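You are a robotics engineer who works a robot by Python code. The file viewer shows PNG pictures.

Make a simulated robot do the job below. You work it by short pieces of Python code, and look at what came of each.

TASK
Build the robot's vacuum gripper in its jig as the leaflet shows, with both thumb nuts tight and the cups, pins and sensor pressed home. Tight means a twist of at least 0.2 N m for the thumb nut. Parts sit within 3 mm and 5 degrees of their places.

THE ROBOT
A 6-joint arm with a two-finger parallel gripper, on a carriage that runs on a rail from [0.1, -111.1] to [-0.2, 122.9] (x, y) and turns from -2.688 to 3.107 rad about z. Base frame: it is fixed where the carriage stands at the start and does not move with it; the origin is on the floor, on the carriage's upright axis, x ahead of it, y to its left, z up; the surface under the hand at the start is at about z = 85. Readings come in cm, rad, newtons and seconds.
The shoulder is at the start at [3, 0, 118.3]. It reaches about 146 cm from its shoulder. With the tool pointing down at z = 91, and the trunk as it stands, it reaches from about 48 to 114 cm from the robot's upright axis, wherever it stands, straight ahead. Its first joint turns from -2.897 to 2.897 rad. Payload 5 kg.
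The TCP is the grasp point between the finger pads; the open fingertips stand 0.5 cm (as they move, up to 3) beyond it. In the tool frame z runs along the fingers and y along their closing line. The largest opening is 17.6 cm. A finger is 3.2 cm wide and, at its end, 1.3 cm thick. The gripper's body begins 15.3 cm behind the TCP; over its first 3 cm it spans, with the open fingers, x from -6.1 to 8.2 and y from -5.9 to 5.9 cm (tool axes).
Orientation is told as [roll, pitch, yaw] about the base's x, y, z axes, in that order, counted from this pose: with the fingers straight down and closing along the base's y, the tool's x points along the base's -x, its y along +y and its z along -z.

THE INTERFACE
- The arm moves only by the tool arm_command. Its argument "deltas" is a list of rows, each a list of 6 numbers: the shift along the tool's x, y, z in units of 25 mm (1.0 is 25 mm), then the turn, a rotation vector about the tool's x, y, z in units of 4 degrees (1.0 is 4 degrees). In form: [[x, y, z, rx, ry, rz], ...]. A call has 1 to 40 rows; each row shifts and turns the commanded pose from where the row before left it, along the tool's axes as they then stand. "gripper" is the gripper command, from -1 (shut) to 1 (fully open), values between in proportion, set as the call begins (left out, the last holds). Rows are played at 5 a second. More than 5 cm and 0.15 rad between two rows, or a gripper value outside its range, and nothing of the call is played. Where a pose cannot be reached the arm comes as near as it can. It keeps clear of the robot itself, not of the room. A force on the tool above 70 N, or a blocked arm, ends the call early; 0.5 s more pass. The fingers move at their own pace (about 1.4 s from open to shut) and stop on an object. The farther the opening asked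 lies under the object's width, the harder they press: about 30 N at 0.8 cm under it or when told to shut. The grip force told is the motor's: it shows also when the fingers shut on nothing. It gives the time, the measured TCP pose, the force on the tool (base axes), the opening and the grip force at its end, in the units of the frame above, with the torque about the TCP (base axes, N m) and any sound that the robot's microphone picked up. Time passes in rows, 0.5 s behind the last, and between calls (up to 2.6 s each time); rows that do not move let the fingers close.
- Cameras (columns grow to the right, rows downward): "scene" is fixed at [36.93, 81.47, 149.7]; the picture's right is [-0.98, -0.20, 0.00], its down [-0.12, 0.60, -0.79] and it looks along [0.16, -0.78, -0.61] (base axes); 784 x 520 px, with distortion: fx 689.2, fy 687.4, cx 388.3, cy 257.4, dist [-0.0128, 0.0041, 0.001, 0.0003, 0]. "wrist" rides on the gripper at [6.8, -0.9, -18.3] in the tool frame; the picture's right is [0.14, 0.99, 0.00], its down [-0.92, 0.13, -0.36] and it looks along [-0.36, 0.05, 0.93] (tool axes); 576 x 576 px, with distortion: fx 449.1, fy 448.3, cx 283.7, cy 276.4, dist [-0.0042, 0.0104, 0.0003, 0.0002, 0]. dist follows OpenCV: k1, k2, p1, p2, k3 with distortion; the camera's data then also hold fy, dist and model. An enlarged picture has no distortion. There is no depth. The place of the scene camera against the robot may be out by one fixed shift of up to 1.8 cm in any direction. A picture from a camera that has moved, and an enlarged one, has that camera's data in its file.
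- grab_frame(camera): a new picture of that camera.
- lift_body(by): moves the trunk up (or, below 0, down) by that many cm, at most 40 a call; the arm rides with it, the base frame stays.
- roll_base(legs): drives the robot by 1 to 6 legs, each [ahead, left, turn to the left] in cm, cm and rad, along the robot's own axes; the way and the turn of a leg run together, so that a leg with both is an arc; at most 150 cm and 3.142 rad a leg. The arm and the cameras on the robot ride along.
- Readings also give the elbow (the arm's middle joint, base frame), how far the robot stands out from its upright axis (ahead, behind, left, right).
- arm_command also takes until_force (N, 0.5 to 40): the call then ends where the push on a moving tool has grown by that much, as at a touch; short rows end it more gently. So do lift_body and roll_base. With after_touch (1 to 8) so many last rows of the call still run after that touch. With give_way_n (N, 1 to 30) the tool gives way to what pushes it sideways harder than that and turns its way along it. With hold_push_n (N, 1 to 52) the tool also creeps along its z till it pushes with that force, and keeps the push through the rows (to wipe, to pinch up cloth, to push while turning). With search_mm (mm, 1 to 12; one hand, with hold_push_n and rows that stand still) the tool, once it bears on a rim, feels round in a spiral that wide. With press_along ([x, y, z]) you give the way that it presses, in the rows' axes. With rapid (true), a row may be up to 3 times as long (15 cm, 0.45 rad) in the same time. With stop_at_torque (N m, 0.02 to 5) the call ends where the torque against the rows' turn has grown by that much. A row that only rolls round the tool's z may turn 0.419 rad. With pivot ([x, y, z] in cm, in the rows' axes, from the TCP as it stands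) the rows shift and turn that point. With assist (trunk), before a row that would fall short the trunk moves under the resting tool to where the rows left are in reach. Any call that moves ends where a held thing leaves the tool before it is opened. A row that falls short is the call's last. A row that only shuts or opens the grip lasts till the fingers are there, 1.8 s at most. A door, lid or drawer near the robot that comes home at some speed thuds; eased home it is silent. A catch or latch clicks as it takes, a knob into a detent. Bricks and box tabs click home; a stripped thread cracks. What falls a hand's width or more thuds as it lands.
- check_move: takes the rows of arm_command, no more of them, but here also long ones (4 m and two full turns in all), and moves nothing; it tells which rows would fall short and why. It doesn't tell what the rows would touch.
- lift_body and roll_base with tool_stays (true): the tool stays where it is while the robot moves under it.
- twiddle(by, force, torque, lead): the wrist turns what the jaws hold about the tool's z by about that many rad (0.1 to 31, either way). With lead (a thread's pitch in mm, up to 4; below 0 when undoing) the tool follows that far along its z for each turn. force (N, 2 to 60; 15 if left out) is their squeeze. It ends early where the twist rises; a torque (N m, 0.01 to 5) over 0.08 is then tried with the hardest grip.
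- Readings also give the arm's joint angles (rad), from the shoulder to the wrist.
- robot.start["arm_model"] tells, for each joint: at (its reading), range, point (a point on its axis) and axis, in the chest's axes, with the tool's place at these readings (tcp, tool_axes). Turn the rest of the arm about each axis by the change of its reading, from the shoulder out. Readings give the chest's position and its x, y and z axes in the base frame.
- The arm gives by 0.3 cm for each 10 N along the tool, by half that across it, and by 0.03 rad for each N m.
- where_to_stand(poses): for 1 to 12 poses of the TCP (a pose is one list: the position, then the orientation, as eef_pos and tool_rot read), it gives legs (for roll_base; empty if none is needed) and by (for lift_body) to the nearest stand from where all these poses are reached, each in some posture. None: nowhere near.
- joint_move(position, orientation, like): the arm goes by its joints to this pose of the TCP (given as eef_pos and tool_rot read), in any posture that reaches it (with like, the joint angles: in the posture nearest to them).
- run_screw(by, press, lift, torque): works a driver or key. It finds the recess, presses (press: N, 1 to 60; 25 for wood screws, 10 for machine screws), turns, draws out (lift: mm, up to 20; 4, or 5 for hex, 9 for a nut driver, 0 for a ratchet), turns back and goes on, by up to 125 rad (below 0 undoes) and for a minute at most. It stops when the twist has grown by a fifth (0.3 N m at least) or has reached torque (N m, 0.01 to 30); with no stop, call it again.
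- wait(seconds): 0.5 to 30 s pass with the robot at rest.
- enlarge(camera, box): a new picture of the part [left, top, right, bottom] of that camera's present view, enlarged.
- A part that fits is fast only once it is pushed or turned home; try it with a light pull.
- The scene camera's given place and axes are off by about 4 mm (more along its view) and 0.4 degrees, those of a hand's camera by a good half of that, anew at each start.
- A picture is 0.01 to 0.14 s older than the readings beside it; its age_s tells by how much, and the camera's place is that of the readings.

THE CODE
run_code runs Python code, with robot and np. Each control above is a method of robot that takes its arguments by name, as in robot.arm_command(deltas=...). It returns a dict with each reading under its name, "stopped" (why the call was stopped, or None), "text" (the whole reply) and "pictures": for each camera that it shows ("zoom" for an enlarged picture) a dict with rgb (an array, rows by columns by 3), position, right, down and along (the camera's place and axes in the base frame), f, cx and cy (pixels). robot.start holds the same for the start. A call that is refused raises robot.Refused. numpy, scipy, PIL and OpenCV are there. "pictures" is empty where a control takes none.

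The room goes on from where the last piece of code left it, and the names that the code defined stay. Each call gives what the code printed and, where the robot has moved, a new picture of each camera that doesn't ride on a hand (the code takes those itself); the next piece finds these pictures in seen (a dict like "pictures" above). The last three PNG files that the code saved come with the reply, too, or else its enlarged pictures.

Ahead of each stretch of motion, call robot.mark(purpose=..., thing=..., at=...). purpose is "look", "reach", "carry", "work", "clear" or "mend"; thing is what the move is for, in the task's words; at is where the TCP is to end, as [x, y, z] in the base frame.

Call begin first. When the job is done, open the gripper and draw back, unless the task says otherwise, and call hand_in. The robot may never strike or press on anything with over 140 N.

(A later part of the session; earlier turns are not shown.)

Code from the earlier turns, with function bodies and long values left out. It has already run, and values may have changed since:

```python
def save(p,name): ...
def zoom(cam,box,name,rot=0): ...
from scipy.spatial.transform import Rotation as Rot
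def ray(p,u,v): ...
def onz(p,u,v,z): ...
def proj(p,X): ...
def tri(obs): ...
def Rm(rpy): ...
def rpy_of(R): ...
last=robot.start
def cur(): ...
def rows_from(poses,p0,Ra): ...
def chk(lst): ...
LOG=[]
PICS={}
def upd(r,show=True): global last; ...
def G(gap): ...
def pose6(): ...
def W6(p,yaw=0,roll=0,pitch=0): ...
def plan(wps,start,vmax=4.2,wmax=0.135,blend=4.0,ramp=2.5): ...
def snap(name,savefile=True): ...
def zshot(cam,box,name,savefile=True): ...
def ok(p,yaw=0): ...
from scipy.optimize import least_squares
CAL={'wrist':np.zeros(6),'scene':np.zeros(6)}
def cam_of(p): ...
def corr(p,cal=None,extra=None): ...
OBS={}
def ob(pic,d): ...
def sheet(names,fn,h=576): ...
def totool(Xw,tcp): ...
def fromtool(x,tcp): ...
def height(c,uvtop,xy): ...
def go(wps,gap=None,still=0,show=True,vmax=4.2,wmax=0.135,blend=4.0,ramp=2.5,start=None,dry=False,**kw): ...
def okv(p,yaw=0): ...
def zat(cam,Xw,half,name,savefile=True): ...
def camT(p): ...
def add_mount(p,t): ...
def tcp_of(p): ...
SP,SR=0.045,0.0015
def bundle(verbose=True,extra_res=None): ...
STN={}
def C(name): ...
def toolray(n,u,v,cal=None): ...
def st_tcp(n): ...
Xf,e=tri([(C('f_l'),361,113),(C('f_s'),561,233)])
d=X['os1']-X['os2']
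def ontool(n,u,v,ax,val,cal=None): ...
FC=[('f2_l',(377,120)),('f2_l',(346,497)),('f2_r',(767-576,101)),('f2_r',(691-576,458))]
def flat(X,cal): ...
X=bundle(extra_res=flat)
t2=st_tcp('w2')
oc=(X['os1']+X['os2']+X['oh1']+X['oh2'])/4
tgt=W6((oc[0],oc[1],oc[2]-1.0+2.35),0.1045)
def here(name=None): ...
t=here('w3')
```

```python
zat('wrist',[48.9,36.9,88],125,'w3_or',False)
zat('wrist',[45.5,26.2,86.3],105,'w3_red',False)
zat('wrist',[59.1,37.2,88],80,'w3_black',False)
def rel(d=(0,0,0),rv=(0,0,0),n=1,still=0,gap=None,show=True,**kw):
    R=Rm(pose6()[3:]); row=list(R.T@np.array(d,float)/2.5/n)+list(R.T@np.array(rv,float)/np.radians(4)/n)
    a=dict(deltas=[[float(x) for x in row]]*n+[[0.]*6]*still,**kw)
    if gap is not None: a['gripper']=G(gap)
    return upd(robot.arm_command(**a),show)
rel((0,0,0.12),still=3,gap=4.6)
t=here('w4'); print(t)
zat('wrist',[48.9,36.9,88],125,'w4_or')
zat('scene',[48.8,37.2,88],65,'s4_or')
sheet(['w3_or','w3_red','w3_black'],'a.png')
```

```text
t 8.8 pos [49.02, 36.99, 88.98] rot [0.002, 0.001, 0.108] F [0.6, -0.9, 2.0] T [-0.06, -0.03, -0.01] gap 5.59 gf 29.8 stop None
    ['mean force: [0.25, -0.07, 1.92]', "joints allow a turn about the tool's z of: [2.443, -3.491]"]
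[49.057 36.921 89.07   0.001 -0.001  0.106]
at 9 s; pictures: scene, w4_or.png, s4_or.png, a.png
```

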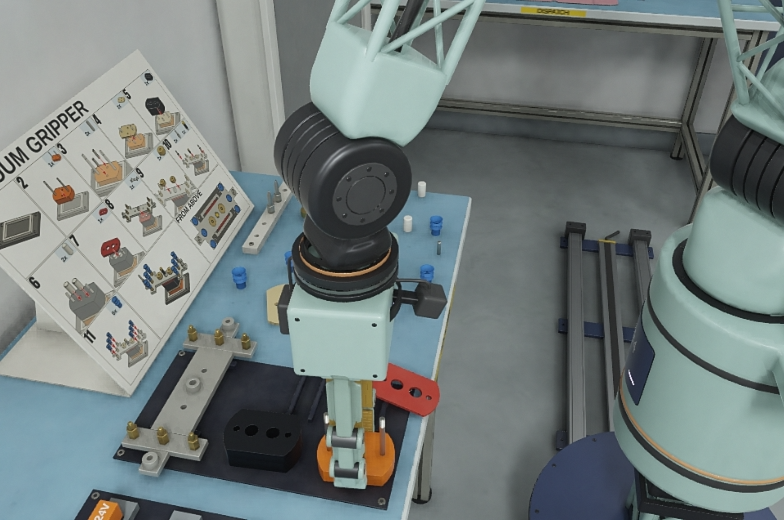

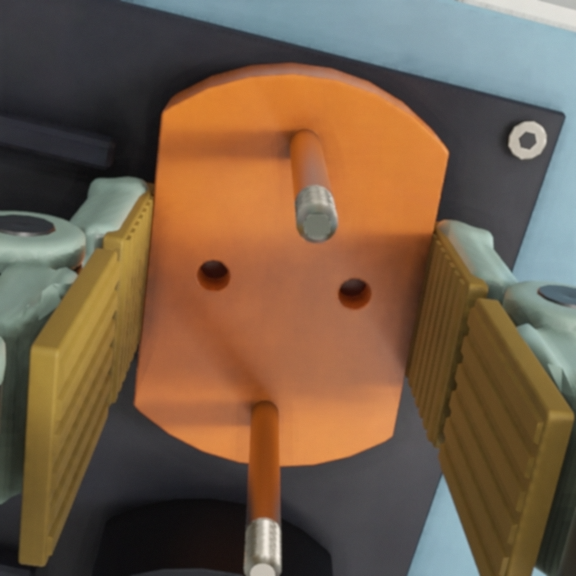

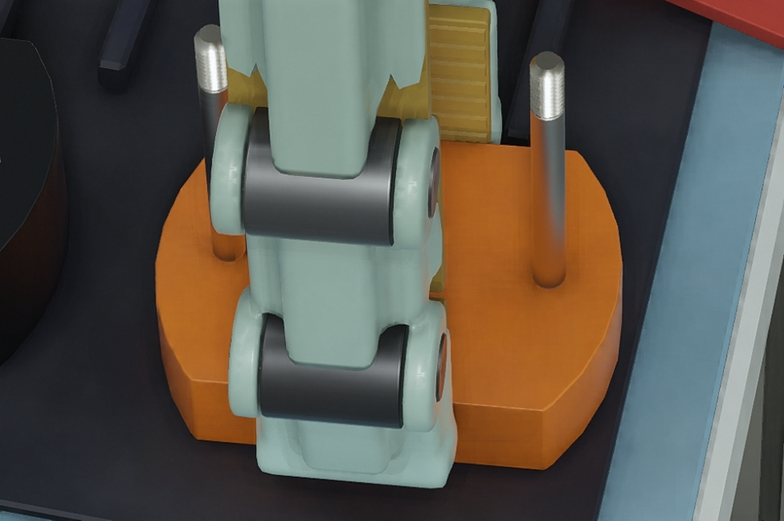

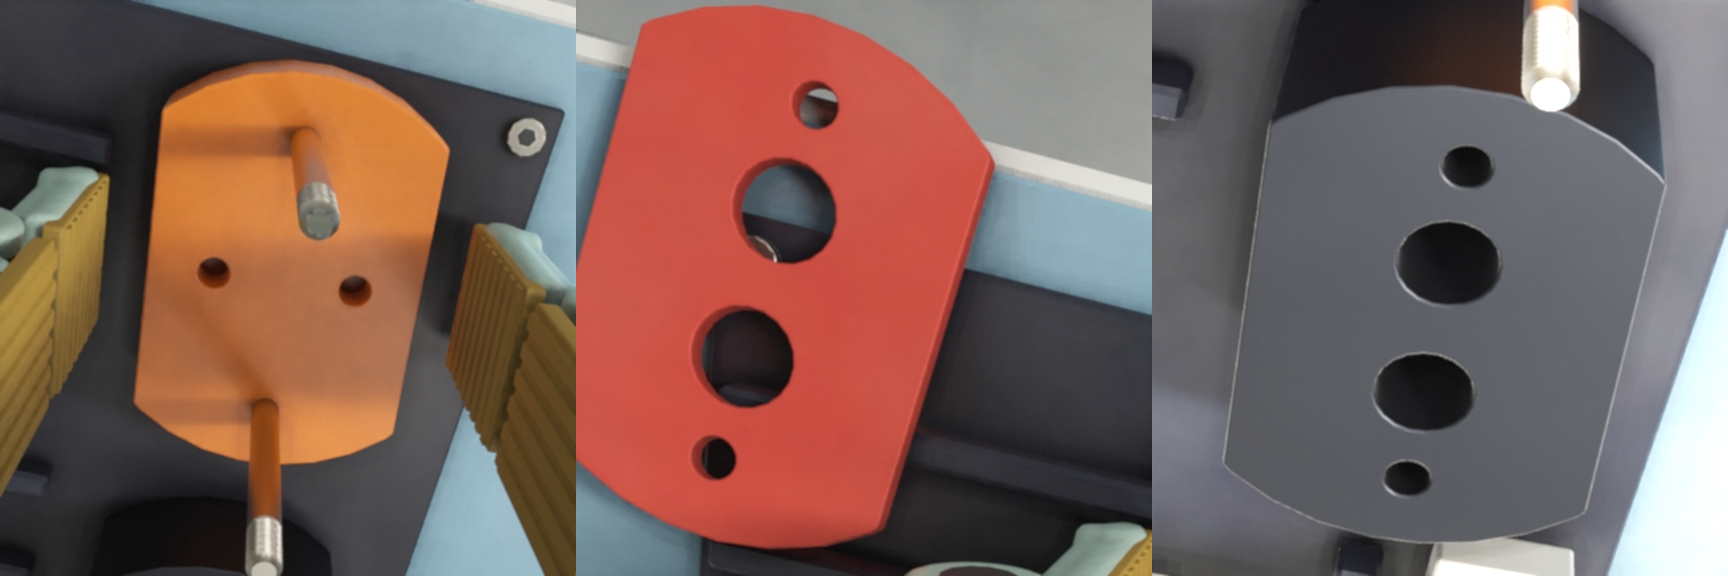

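```python
ob('w3_or',dict(oh1=(213.5,272.5),oh2=(355,290.5),os1=(264,571.5),os2=(319.5,223),oc1=(135,402),oc2=(162,112),oc3=(393,435),oc4=(448,151)))
ob('w3_red',dict(r1=(713.5-576,457.5),r2=(742.5-576,356.5),r3=(785-576,211),r4=(815.5-576,104.5)))
ob('w3_black',dict(k1=(1407-1152,478),k2=(1423.5-1152,391.5),k3=(1448.5-1152,262.5),k4=(1467-1152,166),kc1=(1224-1152,463),kc2=(1272-1152,125),kc3=(1586-1152,511),kc4=(1665-1152,183)))
X=bundle(extra_res=flat)
for k in 'jA jD g1 m1 oh1 oh2 os1 os2 k1 k4 r1 r4 fb1 fb2 nut1'.split(): print(k,X[k])
t4=here(); zt=X['oh1'][2]; print('top',zt,t4)
ztool=t4[2]-zt
H={k:ontool('w4_or',*uv,2,ztool) for k,uv in dict(h1=(213.5,275),h2=(354.5,293.5),c1=(135,404),c2=(162,114),c3=(393,437),c4=(448,153)).items()}
for k,v in H.items(): print(k,v)
print(ontool('w4_or',317,225,2,ztool-5.93),ontool('w4_or',262.5,574,2,ztool-5.93))
jc=np.mean([X[k] for k in ('ia','ib','ic','id','oa','ob','oc','od')],0); jc2=np.mean([X[k] for k in ('jA','jB','jC','jD')],0); print(jc,jc2)
d=(X['jB']-X['jA'])+(X['jD']-X['jC']); e=(X['jC']-X['jA'])+(X['jD']-X['jB']); print(np.arctan2(d[1],d[0]),np.arctan2(e[1],e[0]))
```

```text
wrist [-0.174  0.07   0.024] [-0.022 -0.186  0.288] sd [0.043 0.05  0.197] [0.086 0.085 0.104]
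scene [0.739 0.079 0.333] [-0.124 -0.033 -0.014] sd [0.163 0.173 0.15 ]
s_jig rms 0.38 max 1.3 ic | s_red rms 0.57 max 1.4 rc4 | w0_3 rms 0.54 max 1.7 bB1 | w1_jig rms 0.49 max 1.9 ic | w2_black rms 0.50 max 1.4 kc1 | w2_red rms 0.55 max 1.5 rc4 | 
stations [[-0.021 -0.017 -0.076 -1.022  0.845  0.843]
 [-0.024  0.03   0.087  0.931  0.802 -0.331]
 [ 0.061  0.012 -0.031  0.923 -2.478 -0.209]
 [-0.008 -0.024  0.025 -0.855  0.441 -0.956]]
jA [52.085  4.43  86.286]
jD [58.884 16.42  86.276]
g1 [65.636 10.869 85.773]
m1 [74.761 25.599 85.786]
oh1 [49.122 35.471 87.39 ]
oh2 [48.822 38.358 87.4  ]
os1 [51.861 37.211 93.332]
os2 [46.103 36.613 93.324]
k1 [62.247 37.458 88.59 ]
k4 [56.461 37.108 88.588]
r1 [48.259 25.745 87.028]
r4 [42.648 26.38  85.692]
fb1 [69.961 21.101 88.178]
fb2 [69.981 42.681 88.179]
nut1 [68.085 -8.071 86.804]
top 87.38988604807841 [49.057 36.921 89.07   0.001 -0.001  0.106]
h1 [ 0.088 -1.439  1.681]
h2 [0.08  1.465 1.681]
c1 [-3.009 -2.772  1.681]
c2 [ 3.179 -2.785  1.681]
c3 [-3.045  2.821  1.681]
c4 [3.175 2.798 1.681]
[ 2.978  0.02  -4.249] [-2.856  0.015 -4.249]
[55.473 10.439 86.776] [55.484 10.424 86.281]
1.5703953731297073 -0.0009430046895059263
at 9 s; pictures: none, as the robot has not moved
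```

```python
HP=np.pi/2
robot.mark(purpose='carry',thing='orange base with studs',at=[55.5,10.5,89.6])
tgt=W6((55.495,10.505,90.9),HP)
go([W6((t4[0],t4[1],94.5),0.106),W6((55.495,10.505,94.5),HP),tgt],start=t4,blend=3)
t=here('w5'); print(t,t-tgt); save(PICS['w5'],'w5.png')
zat('wrist',[55.5,10.5,87],150,'w5_j')
zat('scene',[55.5,10.5,88],60,'s5_j')
```

```text
t 12.3 pos [55.23, 10.62, 90.69] rot [-0.002, -0.001, 1.571] F [-0.5, 0.0, -2.6] T [0.01, -0.02, 0.02] gap 5.59 gf 29.3 stop None
    ["joints allow a turn about the tool's z of: [4.363, -1.571]"]
    err [-0.265  0.115 -0.21  -0.002 -0.001  0.   ]
[55.315 10.588 90.794 -0.002 -0.002  1.571] [-0.18   0.083 -0.106 -0.002 -0.002  0.   ]
at 12 s; pictures: scene, w5.png, w5_j.png, s5_j.png
```

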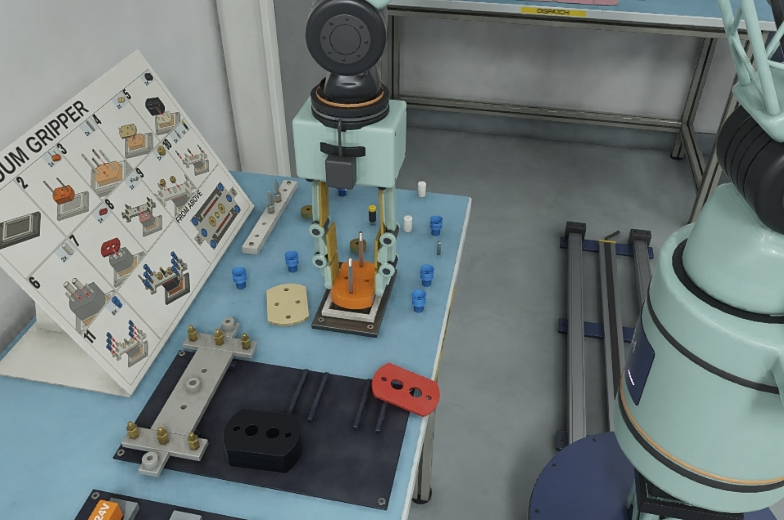

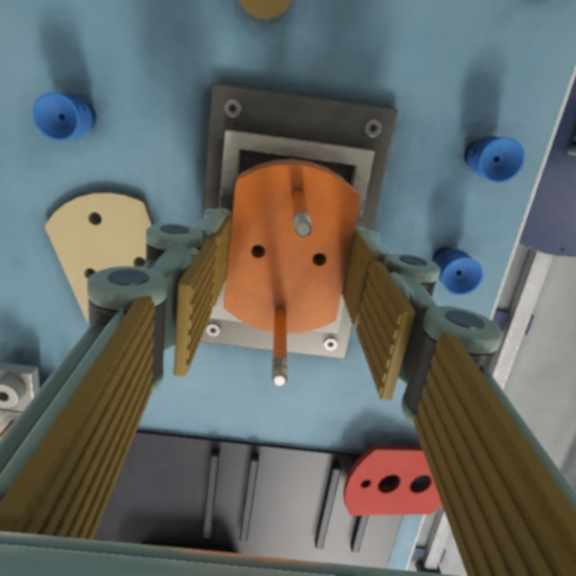

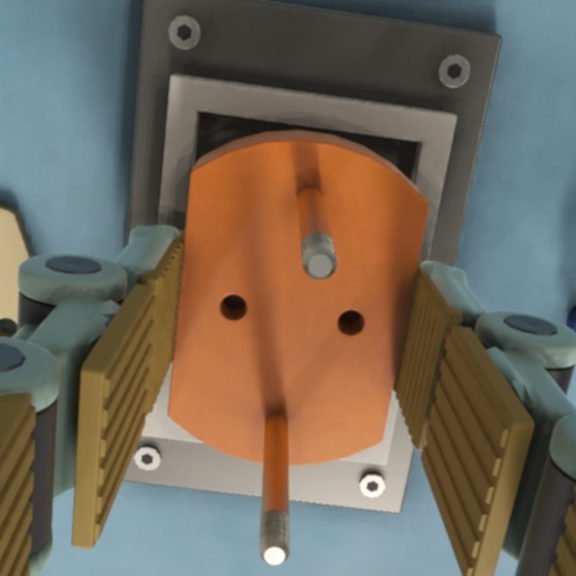

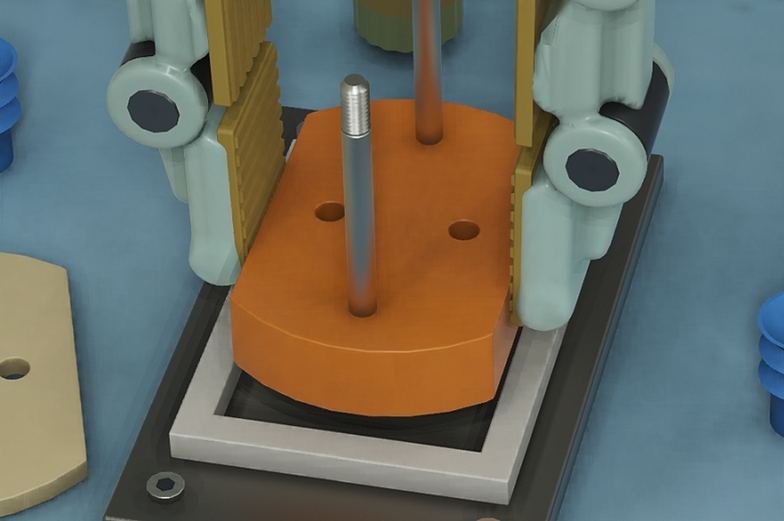

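```python
ob('w5_j',dict(jC=(185,32.5),jA=(454.5,71.5),jD=(147,458),jB=(372.5,485.5),oc=(170,74),oa=(457,114),ic=(198,112),ia=(420,142),
  Ah1=(234,307),Ah2=(351,322.5),As1=(274.5,555),As2=(319.5,265),Ac1=(168,414),Ac3=(383,441)))
ob('s5_j',dict(jD=(165.5,485),Ah1=(330,211),Ah2=(464,229.5),As1=(355,81),Ac1=(231,297),Ac3=(492,335)))
X=bundle(extra_res=flat)
for k in 'jA jD Ah1 Ah2 As1 Ac1 Ac3'.split(): print(k,X[k])
jc=np.mean([X[k] for k in ('jA','jB','jC','jD')],0); jr=np.mean([X[k] for k in ('ia','ib','ic','id','oa','ob','oc','od')],0)
Ac=(X['Ah1']+X['Ah2'])/2; print('jig',jc,jr,'orange',Ac,'diff',jc-Ac, 'tcp',st_tcp('w5'))
d=X['Ah1']-X['Ah2']; e=(X['jC']-X['jA'])+(X['jD']-X['jB']); print(np.arctan2(d[1],d[0]),np.arctan2(e[1],e[0]))
zshot('wrist',[20,70,170,220],'w5_cupB',False); zshot('wrist',[400,120,580-4,296],'w5_cupEF',False); sheet(['w5_cupB','w5_cupEF'],'a.png'); save(PICS['s_cupsEF'],'b.png')
```

```text
wrist [-0.172  0.088  0.087] [ 0.018 -0.188  0.297] sd [0.039 0.048 0.144] [0.077 0.076 0.097]
scene [0.701 0.076 0.424] [-0.124 -0.029 -0.022] sd [0.148 0.141 0.137]
s_jig rms 0.49 max 1.6 ic | s_red rms 0.57 max 1.5 rc4 | w0_3 rms 0.55 max 1.7 bB1 | w1_jig rms 0.50 max 1.6 ic | w2_black rms 0.50 max 1.4 kc1 | w2_or rms 0.55 max 1.2 oc2 | w2_red rms 0.56 max 1.6 rc4 | 
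stations [[-0.017 -0.024 -0.036 -1.214  0.237  0.914]
 [-0.02   0.02   0.14   0.744  0.284 -0.295]
 [ 0.067  0.022 -0.009  1.2   -2.735  0.022]
 [-0.008  0.004 -0.087 -1.073  0.069 -0.438]
 [-0.012 -0.022  0.025 -0.636  0.497 -0.847]]
jA [52.103  4.482 86.332]
jD [58.898 16.446 86.314]
Ah1 [56.834 10.478 89.119]
Ah2 [53.938 10.49  89.11 ]
As1 [55.362 13.385 95.026]
Ac1 [58.16  13.567 89.094]
Ac3 [52.611 13.606 89.07 ]
jig [55.499 10.463 86.324] [55.498 10.46  86.799] orange [55.386 10.484 89.114] diff [ 0.114 -0.021 -2.791] tcp [55.393 10.541 90.804 -0.003 -0.002  1.57 ]
-0.004126309190281996 -0.0011198001584439812
at 12 s; pictures: a.png, b.png
```

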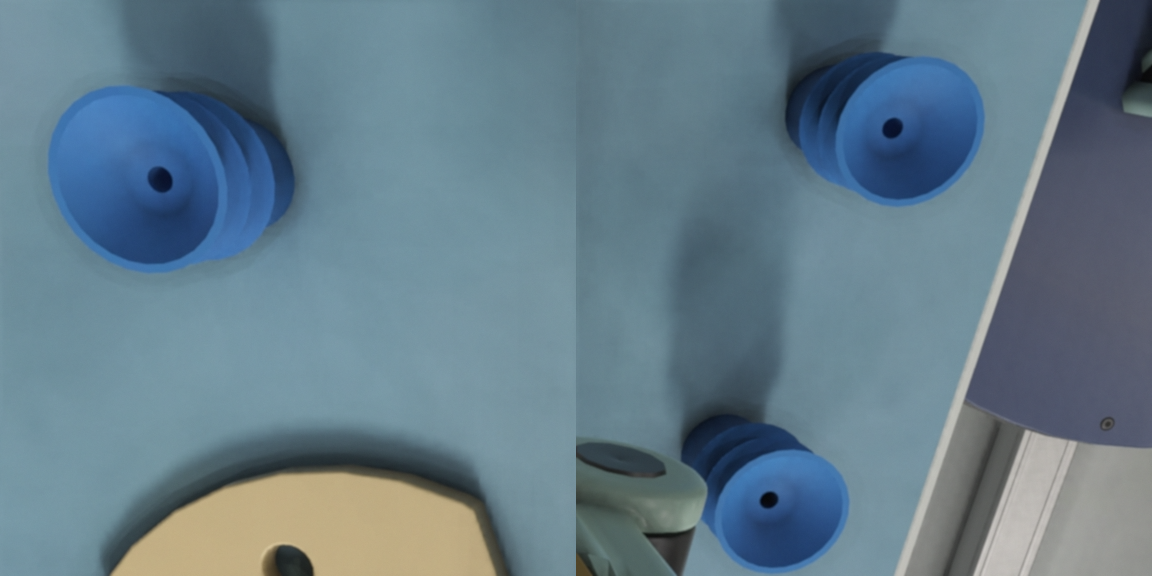

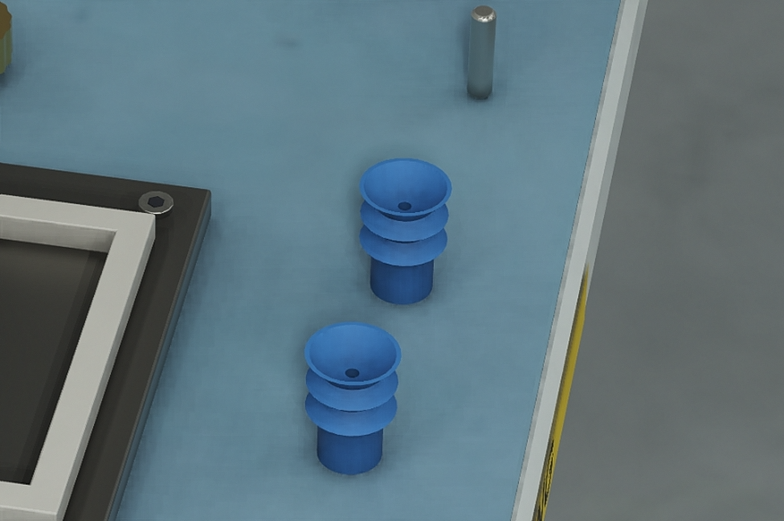

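```python
def relpath(ds,gap=None,still=0,show=True,rv=None,**kw):
    R=Rm(pose6()[3:]); rows=[]
    for i,d in enumerate(ds):
        w=np.zeros(3) if (rv is None or i>0) else R.T@np.array(rv,float)
        rows.append([float(x) for x in list(R.T@np.array(d,float)/2.5)+list(w/np.radians(4))])
        R=R@Rot.from_rotvec(w).as_matrix()
    a=dict(deltas=rows+[[0.]*6]*still,**kw)
    if gap is not None: a['gripper']=G(gap)
    return upd(robot.arm_command(**a),show)
relpath([(0.115,-0.02,-0.2)]+[(0,0,-0.2)]*7,until_force=6)
t=here('w6'); print(t)
zat('wrist',[55.5,10.5,87],150,'w6_j')
zat('scene',[55.5,10.5,88],60,'s6_j')
```

```text
t 13.8 pos [55.49, 10.52, 90.09] rot [-0.002, -0.003, 1.57] F [0.3, 0.4, -1.7] T [0.01, 0.0, 0.02] gap 5.59 gf 29.8 stop stopped in row 5: the force on the tool changed by as much as was asked; the commanded pose now lies on the row's line, as far along as the tool got
    ["joints allow a turn about the tool's z of: [4.363, -1.571]", "stopped in row 5: the force on the tool changed by as much as was asked; the commanded pose now lies on the row's line, as far along as the tool got"]
[55.534 10.504 90.096 -0.002 -0.003  1.568]
at 14 s; pictures: scene, w6_j.png, s6_j.png
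```

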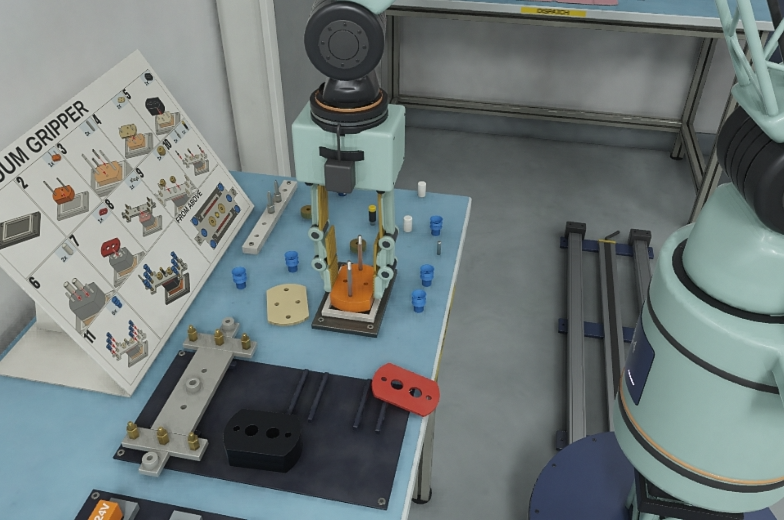

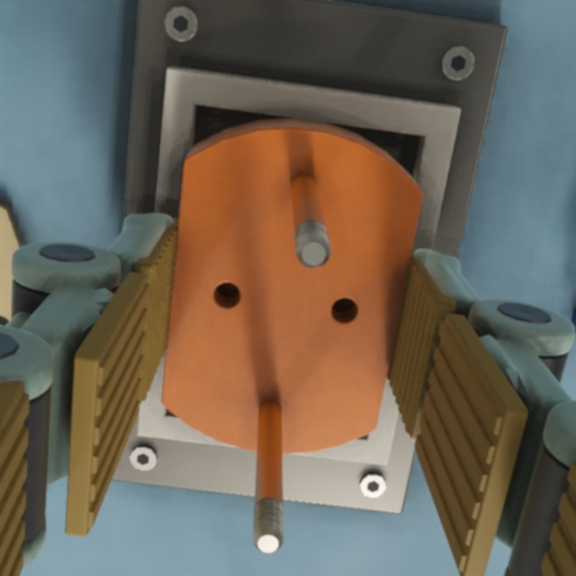

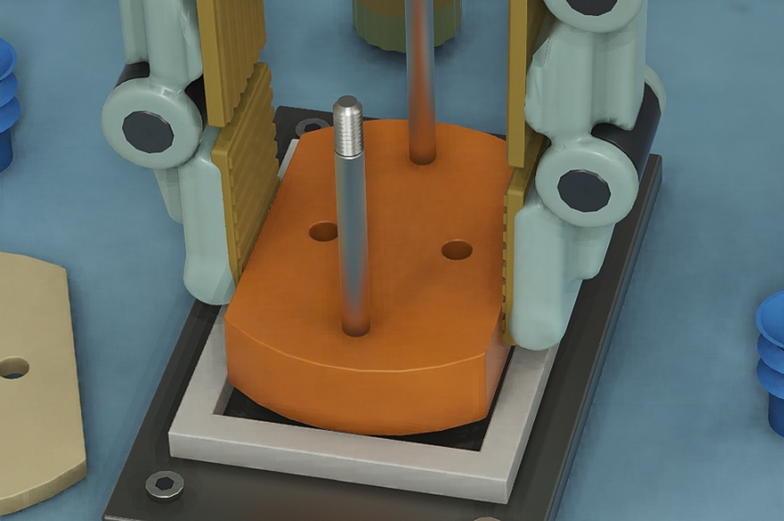

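```python
ob('w6_j',dict(jC=(181.5,24),jA=(458.5,63.5),jD=(143,458.5),jB=(373,485.5),oc=(166,68),oa=(461,108),ic=(195,105),ia=(425,136),
  Bh1=(227.5,295),Bh2=(344.5,310.5),Bs1=(267.5,543),Bc1=(161,402),Bc3=(376,429)))
ob('s6_j',dict(jD=(164.5,485),Bh1=(324.5,231),Bh2=(457,249.5),Bs1=(347,102),Bc1=(225,317),Bc3=(485,354)))
print({k:PICS['s6_j'][k] for k in ('cx','cy','f')},{k:PICS['s5_j'][k] for k in ('cx','cy','f')})
X=bundle(extra_res=flat,verbose=False)
for k in 'jA jD Ah1 Ah2 Bh1 Bh2 Bs1 Bc1 Bc3 ia ib ic id'.split(): print(k,X[k])
jc=np.mean([X[k] for k in ('jA','jB','jC','jD')],0)
Ac=(X['Bh1']+X['Bh2'])/2; print('jig',jc,'orange',Ac,'diff',jc-Ac, 'tcp',st_tcp('w6'))
zat('scene',[55.5,14,87],40,'s6_k')
zat('wrist',[55.5,6.3,86.8],70,'w6_k')
```

```text
{'cx': 604.0, 'cy': 78.0, 'f': 4492.7} {'cx': 605.3, 'cy': 78.1, 'f': 4497.2}
jA [52.11   4.487 86.315]
jD [58.908 16.449 86.29 ]
Ah1 [56.842 10.479 89.101]
Ah2 [53.947 10.491 89.092]
Bh1 [56.99  10.414 88.469]
Bh2 [54.104 10.432 88.462]
Bs1 [55.554 13.299 94.385]
Bc1 [58.335 13.503 88.44 ]
Bc3 [52.781 13.538 88.438]
ia [52.675  6.257 86.781]
ib [52.674 14.663 86.777]
ic [58.343  6.275 86.8  ]
id [58.334 14.699 86.774]
jig [55.507 10.466 86.303] orange [55.547 10.423 88.466] diff [-0.04   0.043 -2.163] tcp [55.559 10.487 90.12  -0.002 -0.004  1.568]
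at 14 s; pictures: s6_k.png, w6_k.png
```

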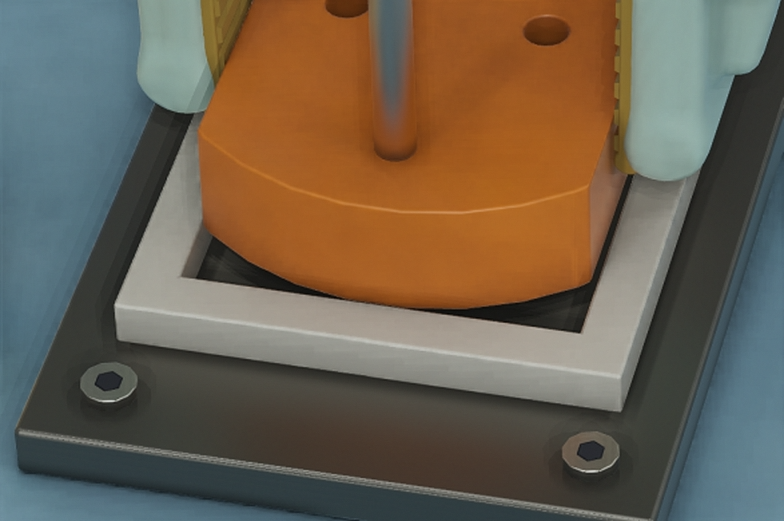

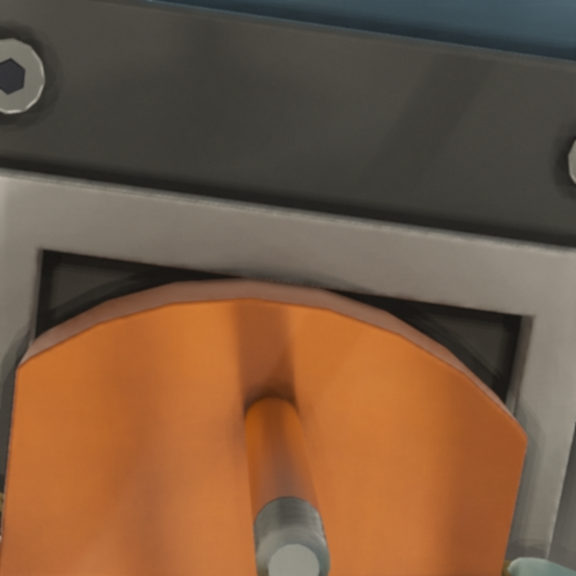

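```python
relpath([(-0.04,0.05,0.0),(0,0,0)]+[(0,0,-0.12)]*8,rv=(0,0,0.004),until_force=7)
t=here('w7'); print(t)
zat('scene',[55.5,10.5,88],60,'s7_j')
```

```text
t 16.4 pos [55.51, 10.65, 89.53] rot [0.001, 0.0, 1.577] F [0.1, 0.0, -2.5] T [-0.01, 0.03, -0.02] gap 5.59 gf 29.3 stop stopped in row 10: the force on the tool changed by as much as was asked; the commanded pose now lies on the row's line, as far along as the tool got
    ["joints allow a turn about the tool's z of: [4.363, -1.571]", "stopped in row 10: the force on the tool changed by as much as was asked; the commanded pose now lies on the row's line, as far along as the tool got"]
[55.505 10.589 89.565  0.002  0.     1.576]
at 16 s; pictures: scene, s7_j.png
```

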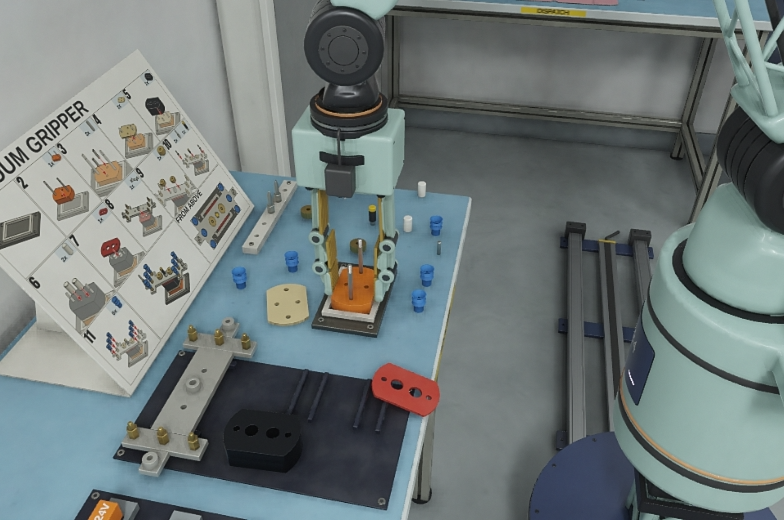

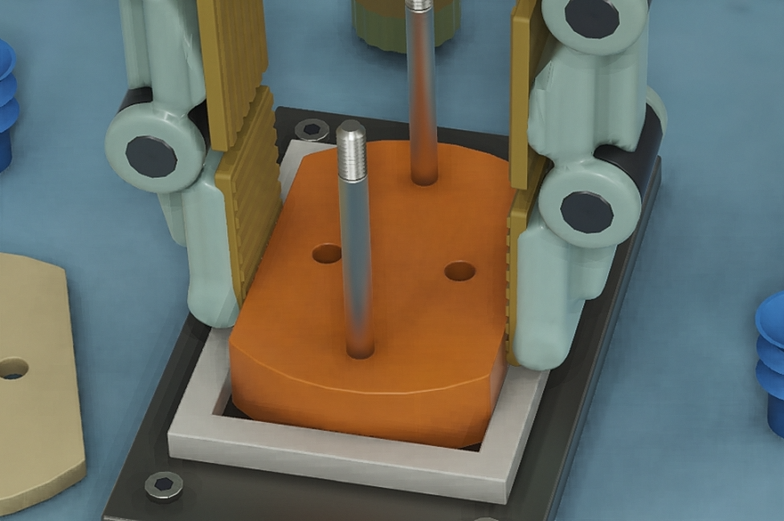

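```python
def go(wps,gap=None,still=0,pre=0,show=True,vmax=4.2,wmax=0.135,blend=4.0,ramp=2.5,start=None,dry=False,**kw):
    st=here() if start is None else start
    Q=plan(wps,st,vmax,wmax,blend,ramp)
    rows=[[0.]*6]*pre+rows_from([(q[:3],Rm(q[3:])) for q in Q],st[:3],Rm(st[3:]))+[[0.]*6]*still
    t=robot.check_move(deltas=rows)['text']
    if dry: print(len(rows),t); return Q
    if not t.startswith('every'): raise RuntimeError('not moved: '+t)
    a=dict(deltas=rows,**kw)
    if gap is not None: a['gripper']=G(gap)
    r=upd(robot.arm_command(**a),show)
    if show: print('    err',(here()-Q[-1]).round(3))
    return r
def upd(r,show=True):
    global last
    last=r; LOG.append({k:v for k,v in r.items() if k!='pictures'})
    if show: print('t',r['time'],'pos',r['eef_pos'],'rot',r['tool_rot'],'F',r['wrist_force'],'T',r['ft_torque'],'gap',r['finger_gap'],'gf',r['gripper_force'])
    extra=[l for l in r['text'].split('\n') if not l.startswith(('time','eef_pos','tool_rot','wrist_force','ft_torque','finger_gap','gripper_force','joint angles','elbow','trunk travel','robot x','stands out','chest','joints allow'))]
    if show and extra: print('   ',extra)
    return r
D1=X['dow1'].copy(); print('dow1',D1)
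robot.mark(purpose='clear',thing='orange base with studs',at=[56.5,8,97.5])
go([W6((t[0],t[1],95.5),HP),W6((56,8.5,97.8),HP)],gap=7.0,pre=2,blend=2)
t=here('w8')
zat('wrist',[55.5,10.5,88],125,'w8_j')
zat('scene',[55.5,10.5,88.5],65,'s8_j')
zat('wrist',[46,-1.8,87],60,'w8_d2',False);zat('wrist',[64,-1.5,87],60,'w8_d1',False)
robot.mark(purpose='reach',thing='dowel pin',at=[D1[0],D1[1],89.1])
go([W6((D1[0],D1[1],95.5),HP),W6((D1[0],D1[1],91.5),HP)],gap=1.8,pre=0,blend=3)
t=here('w9')
zat('wrist',D1,60,'w9_d1',False)
zat('scene',D1+[0,0,1],35,'s9_d1',False)
sheet(['w9_d1','s9_d1'],'a.png')
```

```text
dow1 [64.157 -1.698 87.69 ]
t 18.6 pos [56.11, 8.43, 97.79] rot [0.0, -0.003, 1.57] F [-0.2, 0.5, -0.9] T [0.05, 0.06, 0.01] gap 7.06 gf 0.0
    err [ 0.142 -0.019 -0.042  0.001 -0.003 -0.003]
t 20.4 pos [64.01, -1.56, 91.57] rot [0.0, -0.001, 1.571] F [0.6, 0.1, -0.8] T [0.03, -0.04, 0.0] gap 1.77 gf 0.1
    err [-0.171  0.139  0.092  0.    -0.002 -0.001]
at 20 s; pictures: scene, w8_j.png, s8_j.png, a.png
```

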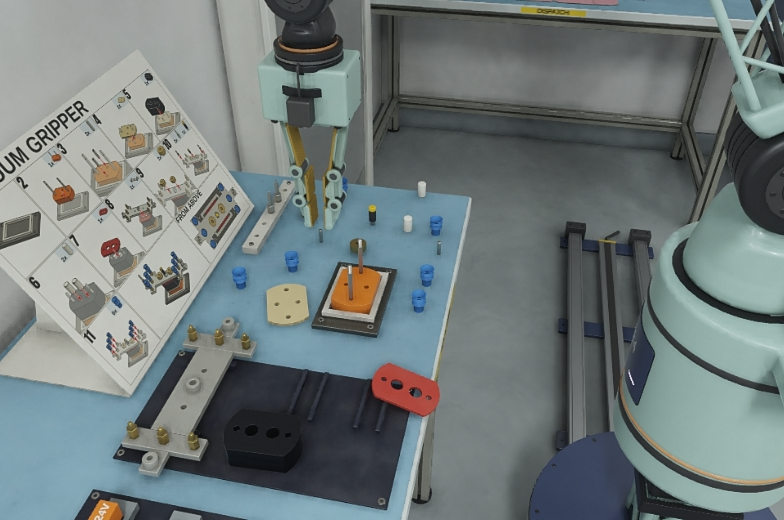

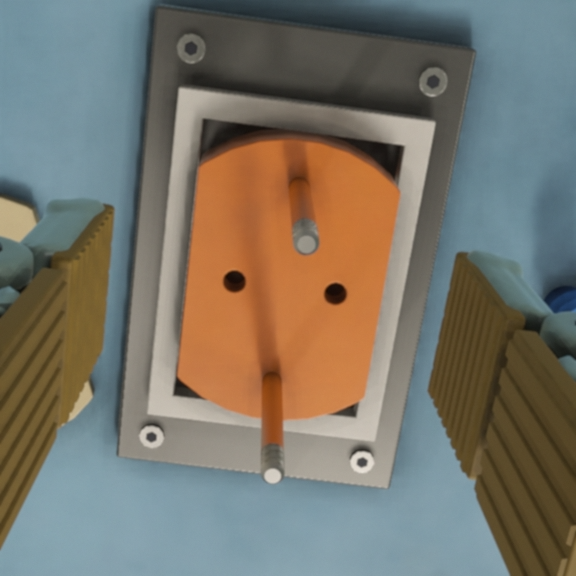

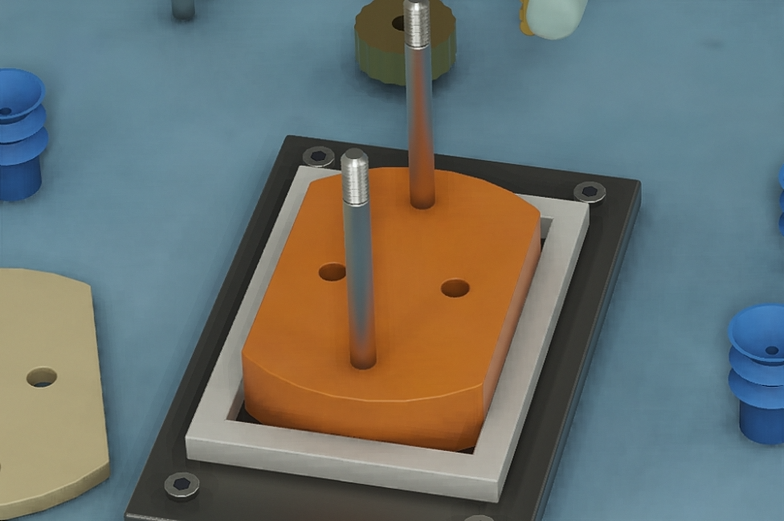

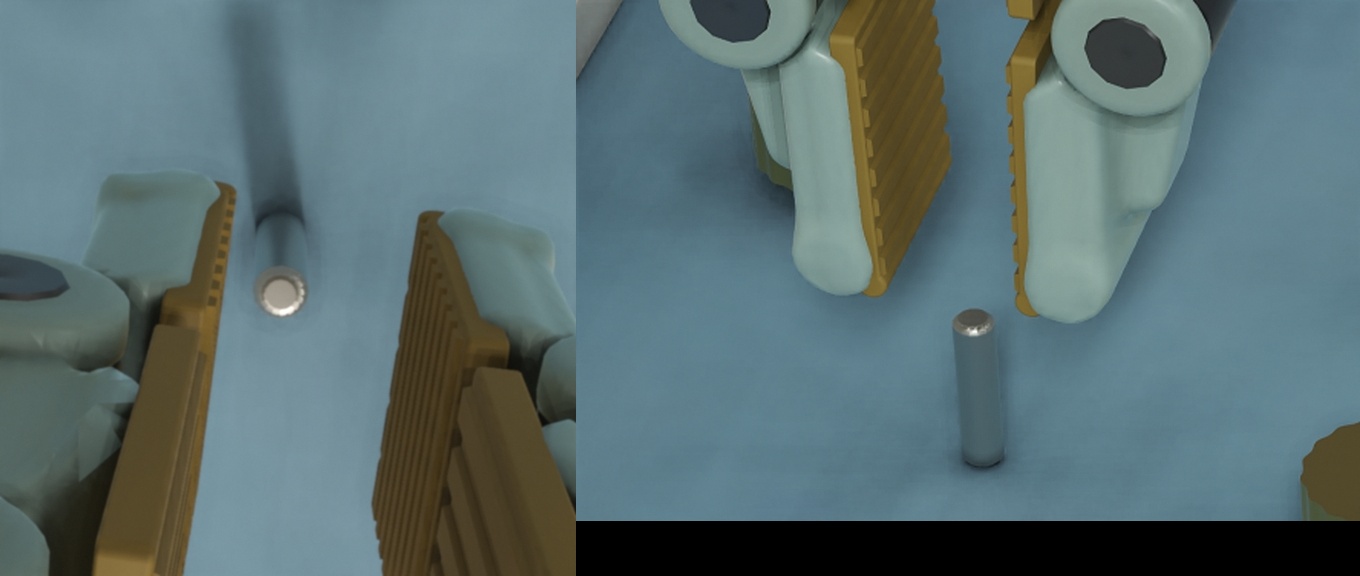

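```python
import time
ob('w8_j',dict(jC=(191,48),jA=(433,81.5),jD=(151.5,436.5),jB=(362,461.5),oc=(180,87),oa=(436,121),od=(148,414),ob=(374,440),ic=(202,119),ia=(404,146),
  H1=(234.5,281),H2=(335.5,293.5),S1=(272.5,475.5),S2=(306.5,242.5),Cc1=(177,377),Cc3=(363,400),Cc4=(400,189)))
ob('s8_j',dict(jD=(182,483.5),jC=(318,156),jA=(589.5,191),H1=(332.5,271.5),H2=(455.5,287.5),S1=(354.5,155),Cc1=(242,352),Cc3=(483,385),Cc4=(541,211)))
ob('w9_d1',dict(dow1=(280.5,294),fa=(419,213),fb=(373,505),fc=(235,187)))
ob('s9_d1',dict(dow1=(973.5-576,318),fc=(950-576,160),fb=(1017-576,305)))
for k in ('Ah1','Ah2','As1','As2','Ac1','Ac3','Bh1','Bh2','Bs1','Bc1','Bc3'): OBS.pop(k,None)
t0=time.time(); X=bundle(extra_res=flat); print(time.time()-t0)
for k in 'jA jD H1 H2 S1 dow1 fb fc'.split(): print(k,X[k])
t9=st_tcp('w9'); print(t9,[totool(X[k],t9) for k in ('dow1','fb','fc')])
print([ontool('w9_d1',*uv,2,2.3).round(3) for uv in [(419,213),(373,505),(235,187)]])
c=C('s9_d1'); print('bottom',height(c,(984-576,455),X['dow1'][:2]))
sheet(['w8_d1','w8_d2'],'a.png')
```

```text
wrist [-0.17   0.081  0.099] [ 0.002 -0.146  0.206] sd [0.039 0.047 0.135] [0.073 0.073 0.087]
scene [0.739 0.092 0.425] [-0.132 -0.072 -0.053] sd [0.137 0.136 0.131]
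s_jig rms 0.46 max 1.5 ic | s_red rms 0.57 max 1.4 rc4 | w0_3 rms 0.55 max 1.7 bB1 | w1_jig rms 0.52 max 1.7 ic | w2_black rms 0.50 max 1.4 kc1 | w2_red rms 0.55 max 1.5 rc4 | 
stations [[-0.015 -0.025 -0.042 -1.083  0.407  0.285]
 [-0.017  0.022  0.132  0.9    0.427 -0.904]
 [ 0.078  0.028 -0.021  1.293 -2.89  -0.719]
 [ 0.014  0.016 -0.095 -0.892 -0.616 -0.549]
 [ 0.018  0.003  0.026  0.665 -0.371  1.402]
 [-0.047 -0.018 -0.004 -0.269  0.656  1.025]
 [-0.013 -0.018  0.002 -0.531  0.587  0.848]
 [-0.008 -0.007  0.025 -0.341  0.37  -1.603]]
23.745337963104248
jA [52.138  4.496 86.309]
jD [58.918 16.471 86.287]
H1 [56.944 10.497 87.89 ]
H2 [54.043 10.482 87.896]
S1 [55.483 13.397 93.798]
dow1 [64.179 -1.661 87.706]
fb [62.988  0.001 89.256]
fc [64.832 -3.144 89.262]
[63.934 -1.587 91.613  0.001 -0.002  1.57 ] [array([ 0.08 , -0.248,  3.907]), array([-1.583,  0.946,  2.361]), array([ 1.559, -0.902,  2.348])]
[array([1.558, 0.921, 2.3  ]), array([-1.559,  0.939,  2.3  ]), array([ 1.572, -0.898,  2.3  ])]
bottom [64.168 -1.665 85.363]
at 20 s; pictures: a.png
```

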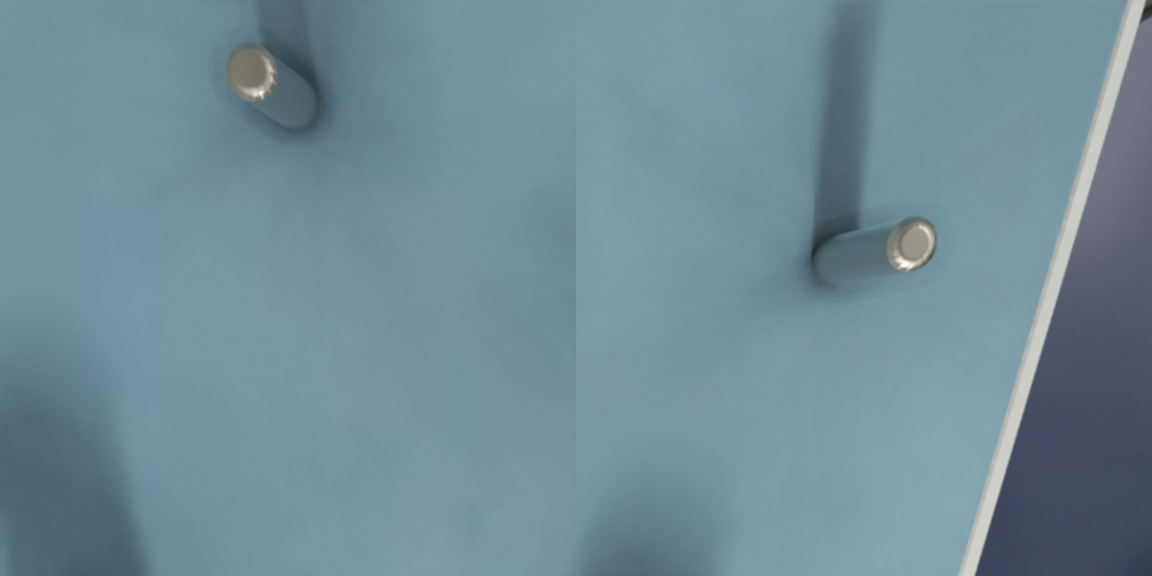

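```python
MAP=dict(X)
def skey(n): return tuple(np.round(PICS[n]['position'],2))
def loc(obs,verbose=True,fixz={}):
    """obs: {pic:{name:uv}}; refines this wrist station against MAP and triangulates new names"""
    wn=[n for n in obs if cam_of(PICS[n])=='wrist']; key=skey(wn[0])
    names=sorted({k for o in obs.values() for k in o if k not in MAP})
    X0=[]
    for k in names:
        L=[(C(n),*obs[n][k]) for n in obs if k in obs[n]]
        X0.append(tri(L)[0] if len({cam_of(l[0]) for l in L})>1 else onz(*L[0],fixz[k]))
    def res(x,det=False):
        Xn=dict(zip(names,x[6:].reshape(-1,3))); out=[x[:3]/0.06,x[3:6]/0.0015]; D={}
        for n,o in obs.items():
            c=corr(PICS[n],None,x[:6] if n in wn else None)
            r=proj(c,np.array([Xn[k] if k in Xn else MAP[k] for k in o]))-np.array(list(o.values()),float); D[n]=r
            out.append(r.ravel()/0.6)
        out.append([(Xn[k][2]-z)/0.02 for k,z in fixz.items()])
        return D if det else np.concatenate(out)
    s=least_squares(res,np.r_[np.zeros(6),np.ravel(X0)],loss='soft_l1',f_scale=2.5,x_scale='jac')
    STN[key]=s.x[:6].copy(); Xn=dict(zip(names,s.x[6:].reshape(-1,3))); t=st_tcp(wn[0])
    if verbose:
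        print('stn',s.x[:6]*[1,1,1,1e3,1e3,1e3],'tcp',t,{n:round(float(np.abs(r).max()),1) for n,r in res(s.x,True).items()})
        for k,v in Xn.items(): print('  ',k,v,'tool',totool(v,t))
    return Xn,t
D2=tri([(C('w8_d2'),915-576,243),(C('s_small'),640.5,406),(C('s_cupsEF'),483.5,11)]); print(D2); MAP['dow2']=D2[0]
d=Rm(t9[3:])@(totool(X['dow1'],t9)-np.array([0,0.015,1.45])); print(d)
go([t9+np.r_[d[0],d[1],-0.8,0,0,0],t9+np.r_[d,0,0,0]],start=t9,vmax=2,blend=0.5)
t=here('w10')
zat('wrist',X['dow1'],60,'w10_d1',False)
print(ontool('w10_d1',*proj(C('w10_d1'),X['dow1'])[0],2,1.45))
zat('scene',D1+[0,0,0],35,'s10_d1',False)
sheet(['w10_d1','s10_d1'],'a.png')
```

```text
(array([45.774, -2.294, 87.687]), [np.float64(0.025988281306669907), np.float64(0.019899323250983404), np.float64(0.00641696905088178)])
[ 0.261 -0.076 -2.457]
t 21.5 pos [64.19, -1.68, 88.96] rot [-0.002, -0.001, 1.571] F [0.2, 0.1, 0.0] T [0.02, -0.01, 0.01] gap 1.77 gf 0.0
    err [ 0.031 -0.084 -0.171 -0.001  0.002 -0.   ]
[-0.206  0.091  1.45 ]
at 22 s; pictures: scene, a.png
```

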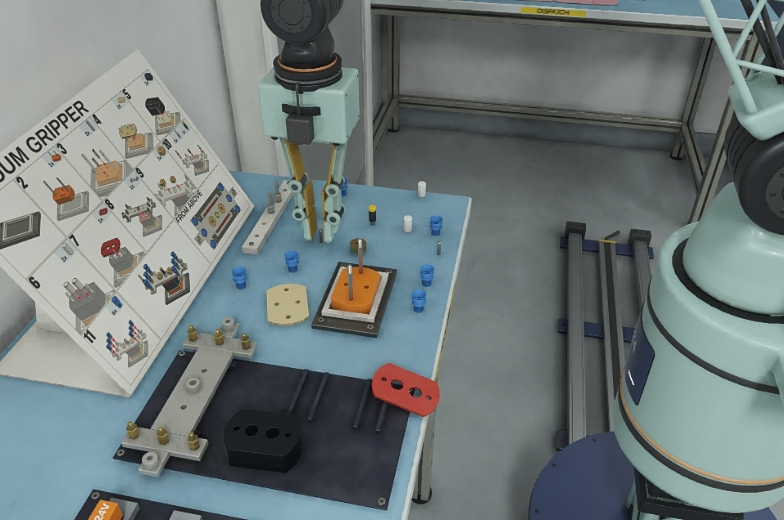

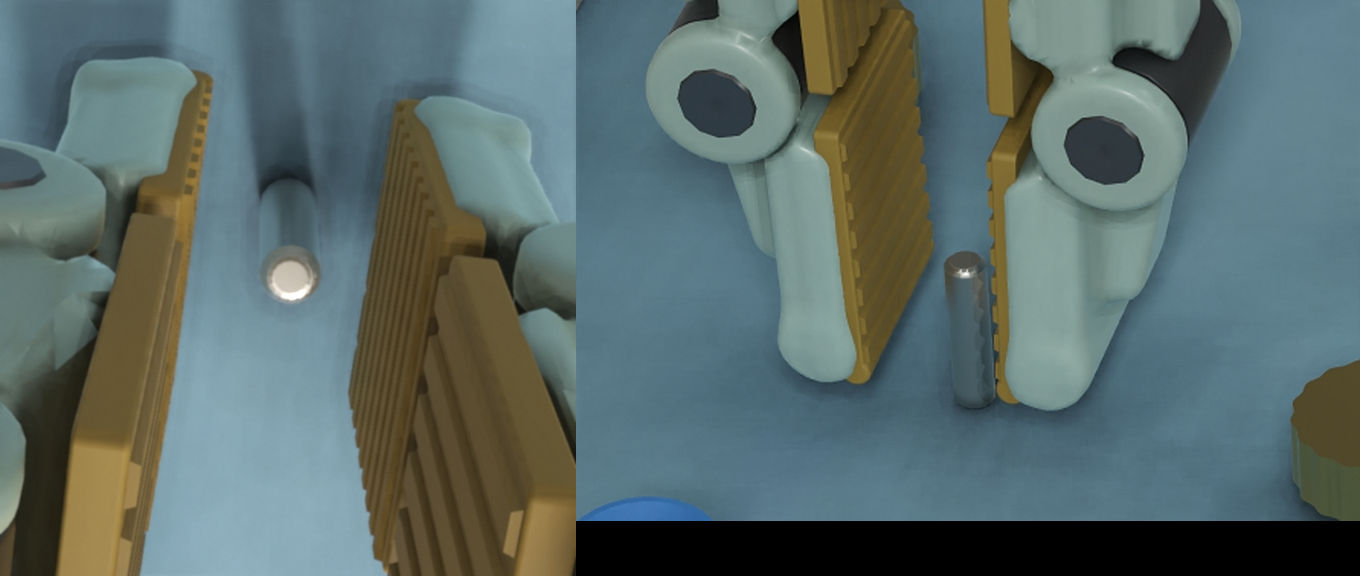

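```python
rel(still=2,gap=0)
t=here('w11')
zat('wrist',X['dow1'],60,'w11_d1',False)
H1,H2=MAP['H1'],MAP['H2']
robot.mark(purpose='carry',thing='dowel pin',at=[H1[0],H1[1],90.4])
go([W6((t[0],t[1],93),HP),W6((62.5,H1[1],93),HP),W6((H1[0],H1[1],93),HP),W6((H1[0],H1[1],92.1),HP)],blend=[2,2,0.6])
t=here('w12')
zat('wrist',[55.5,10.5,87],140,'w12_j')
zat('wrist',H1+[0,0,1],48,'w12_k')
zat('scene',H1+[0,0,1],35,'s12_k')
```

```text
t 22.7 pos [64.19, -1.68, 88.99] rot [-0.002, -0.001, 1.571] F [-0.3, -0.8, 0.8] T [0.0, -0.02, -0.02] gap 0.55 gf 27.7
    ['mean force: [0.11, -0.07, -0.13]']
t 24.9 pos [56.84, 10.28, 92.07] rot [0.0, -0.001, 1.571] F [0.2, -0.2, -0.2] T [0.0, 0.0, 0.01] gap 0.55 gf 27.8
    err [-0.009 -0.185  0.065 -0.001 -0.    -0.001]
at 25 s; pictures: scene, w12_j.png, w12_k.png, s12_k.png
```

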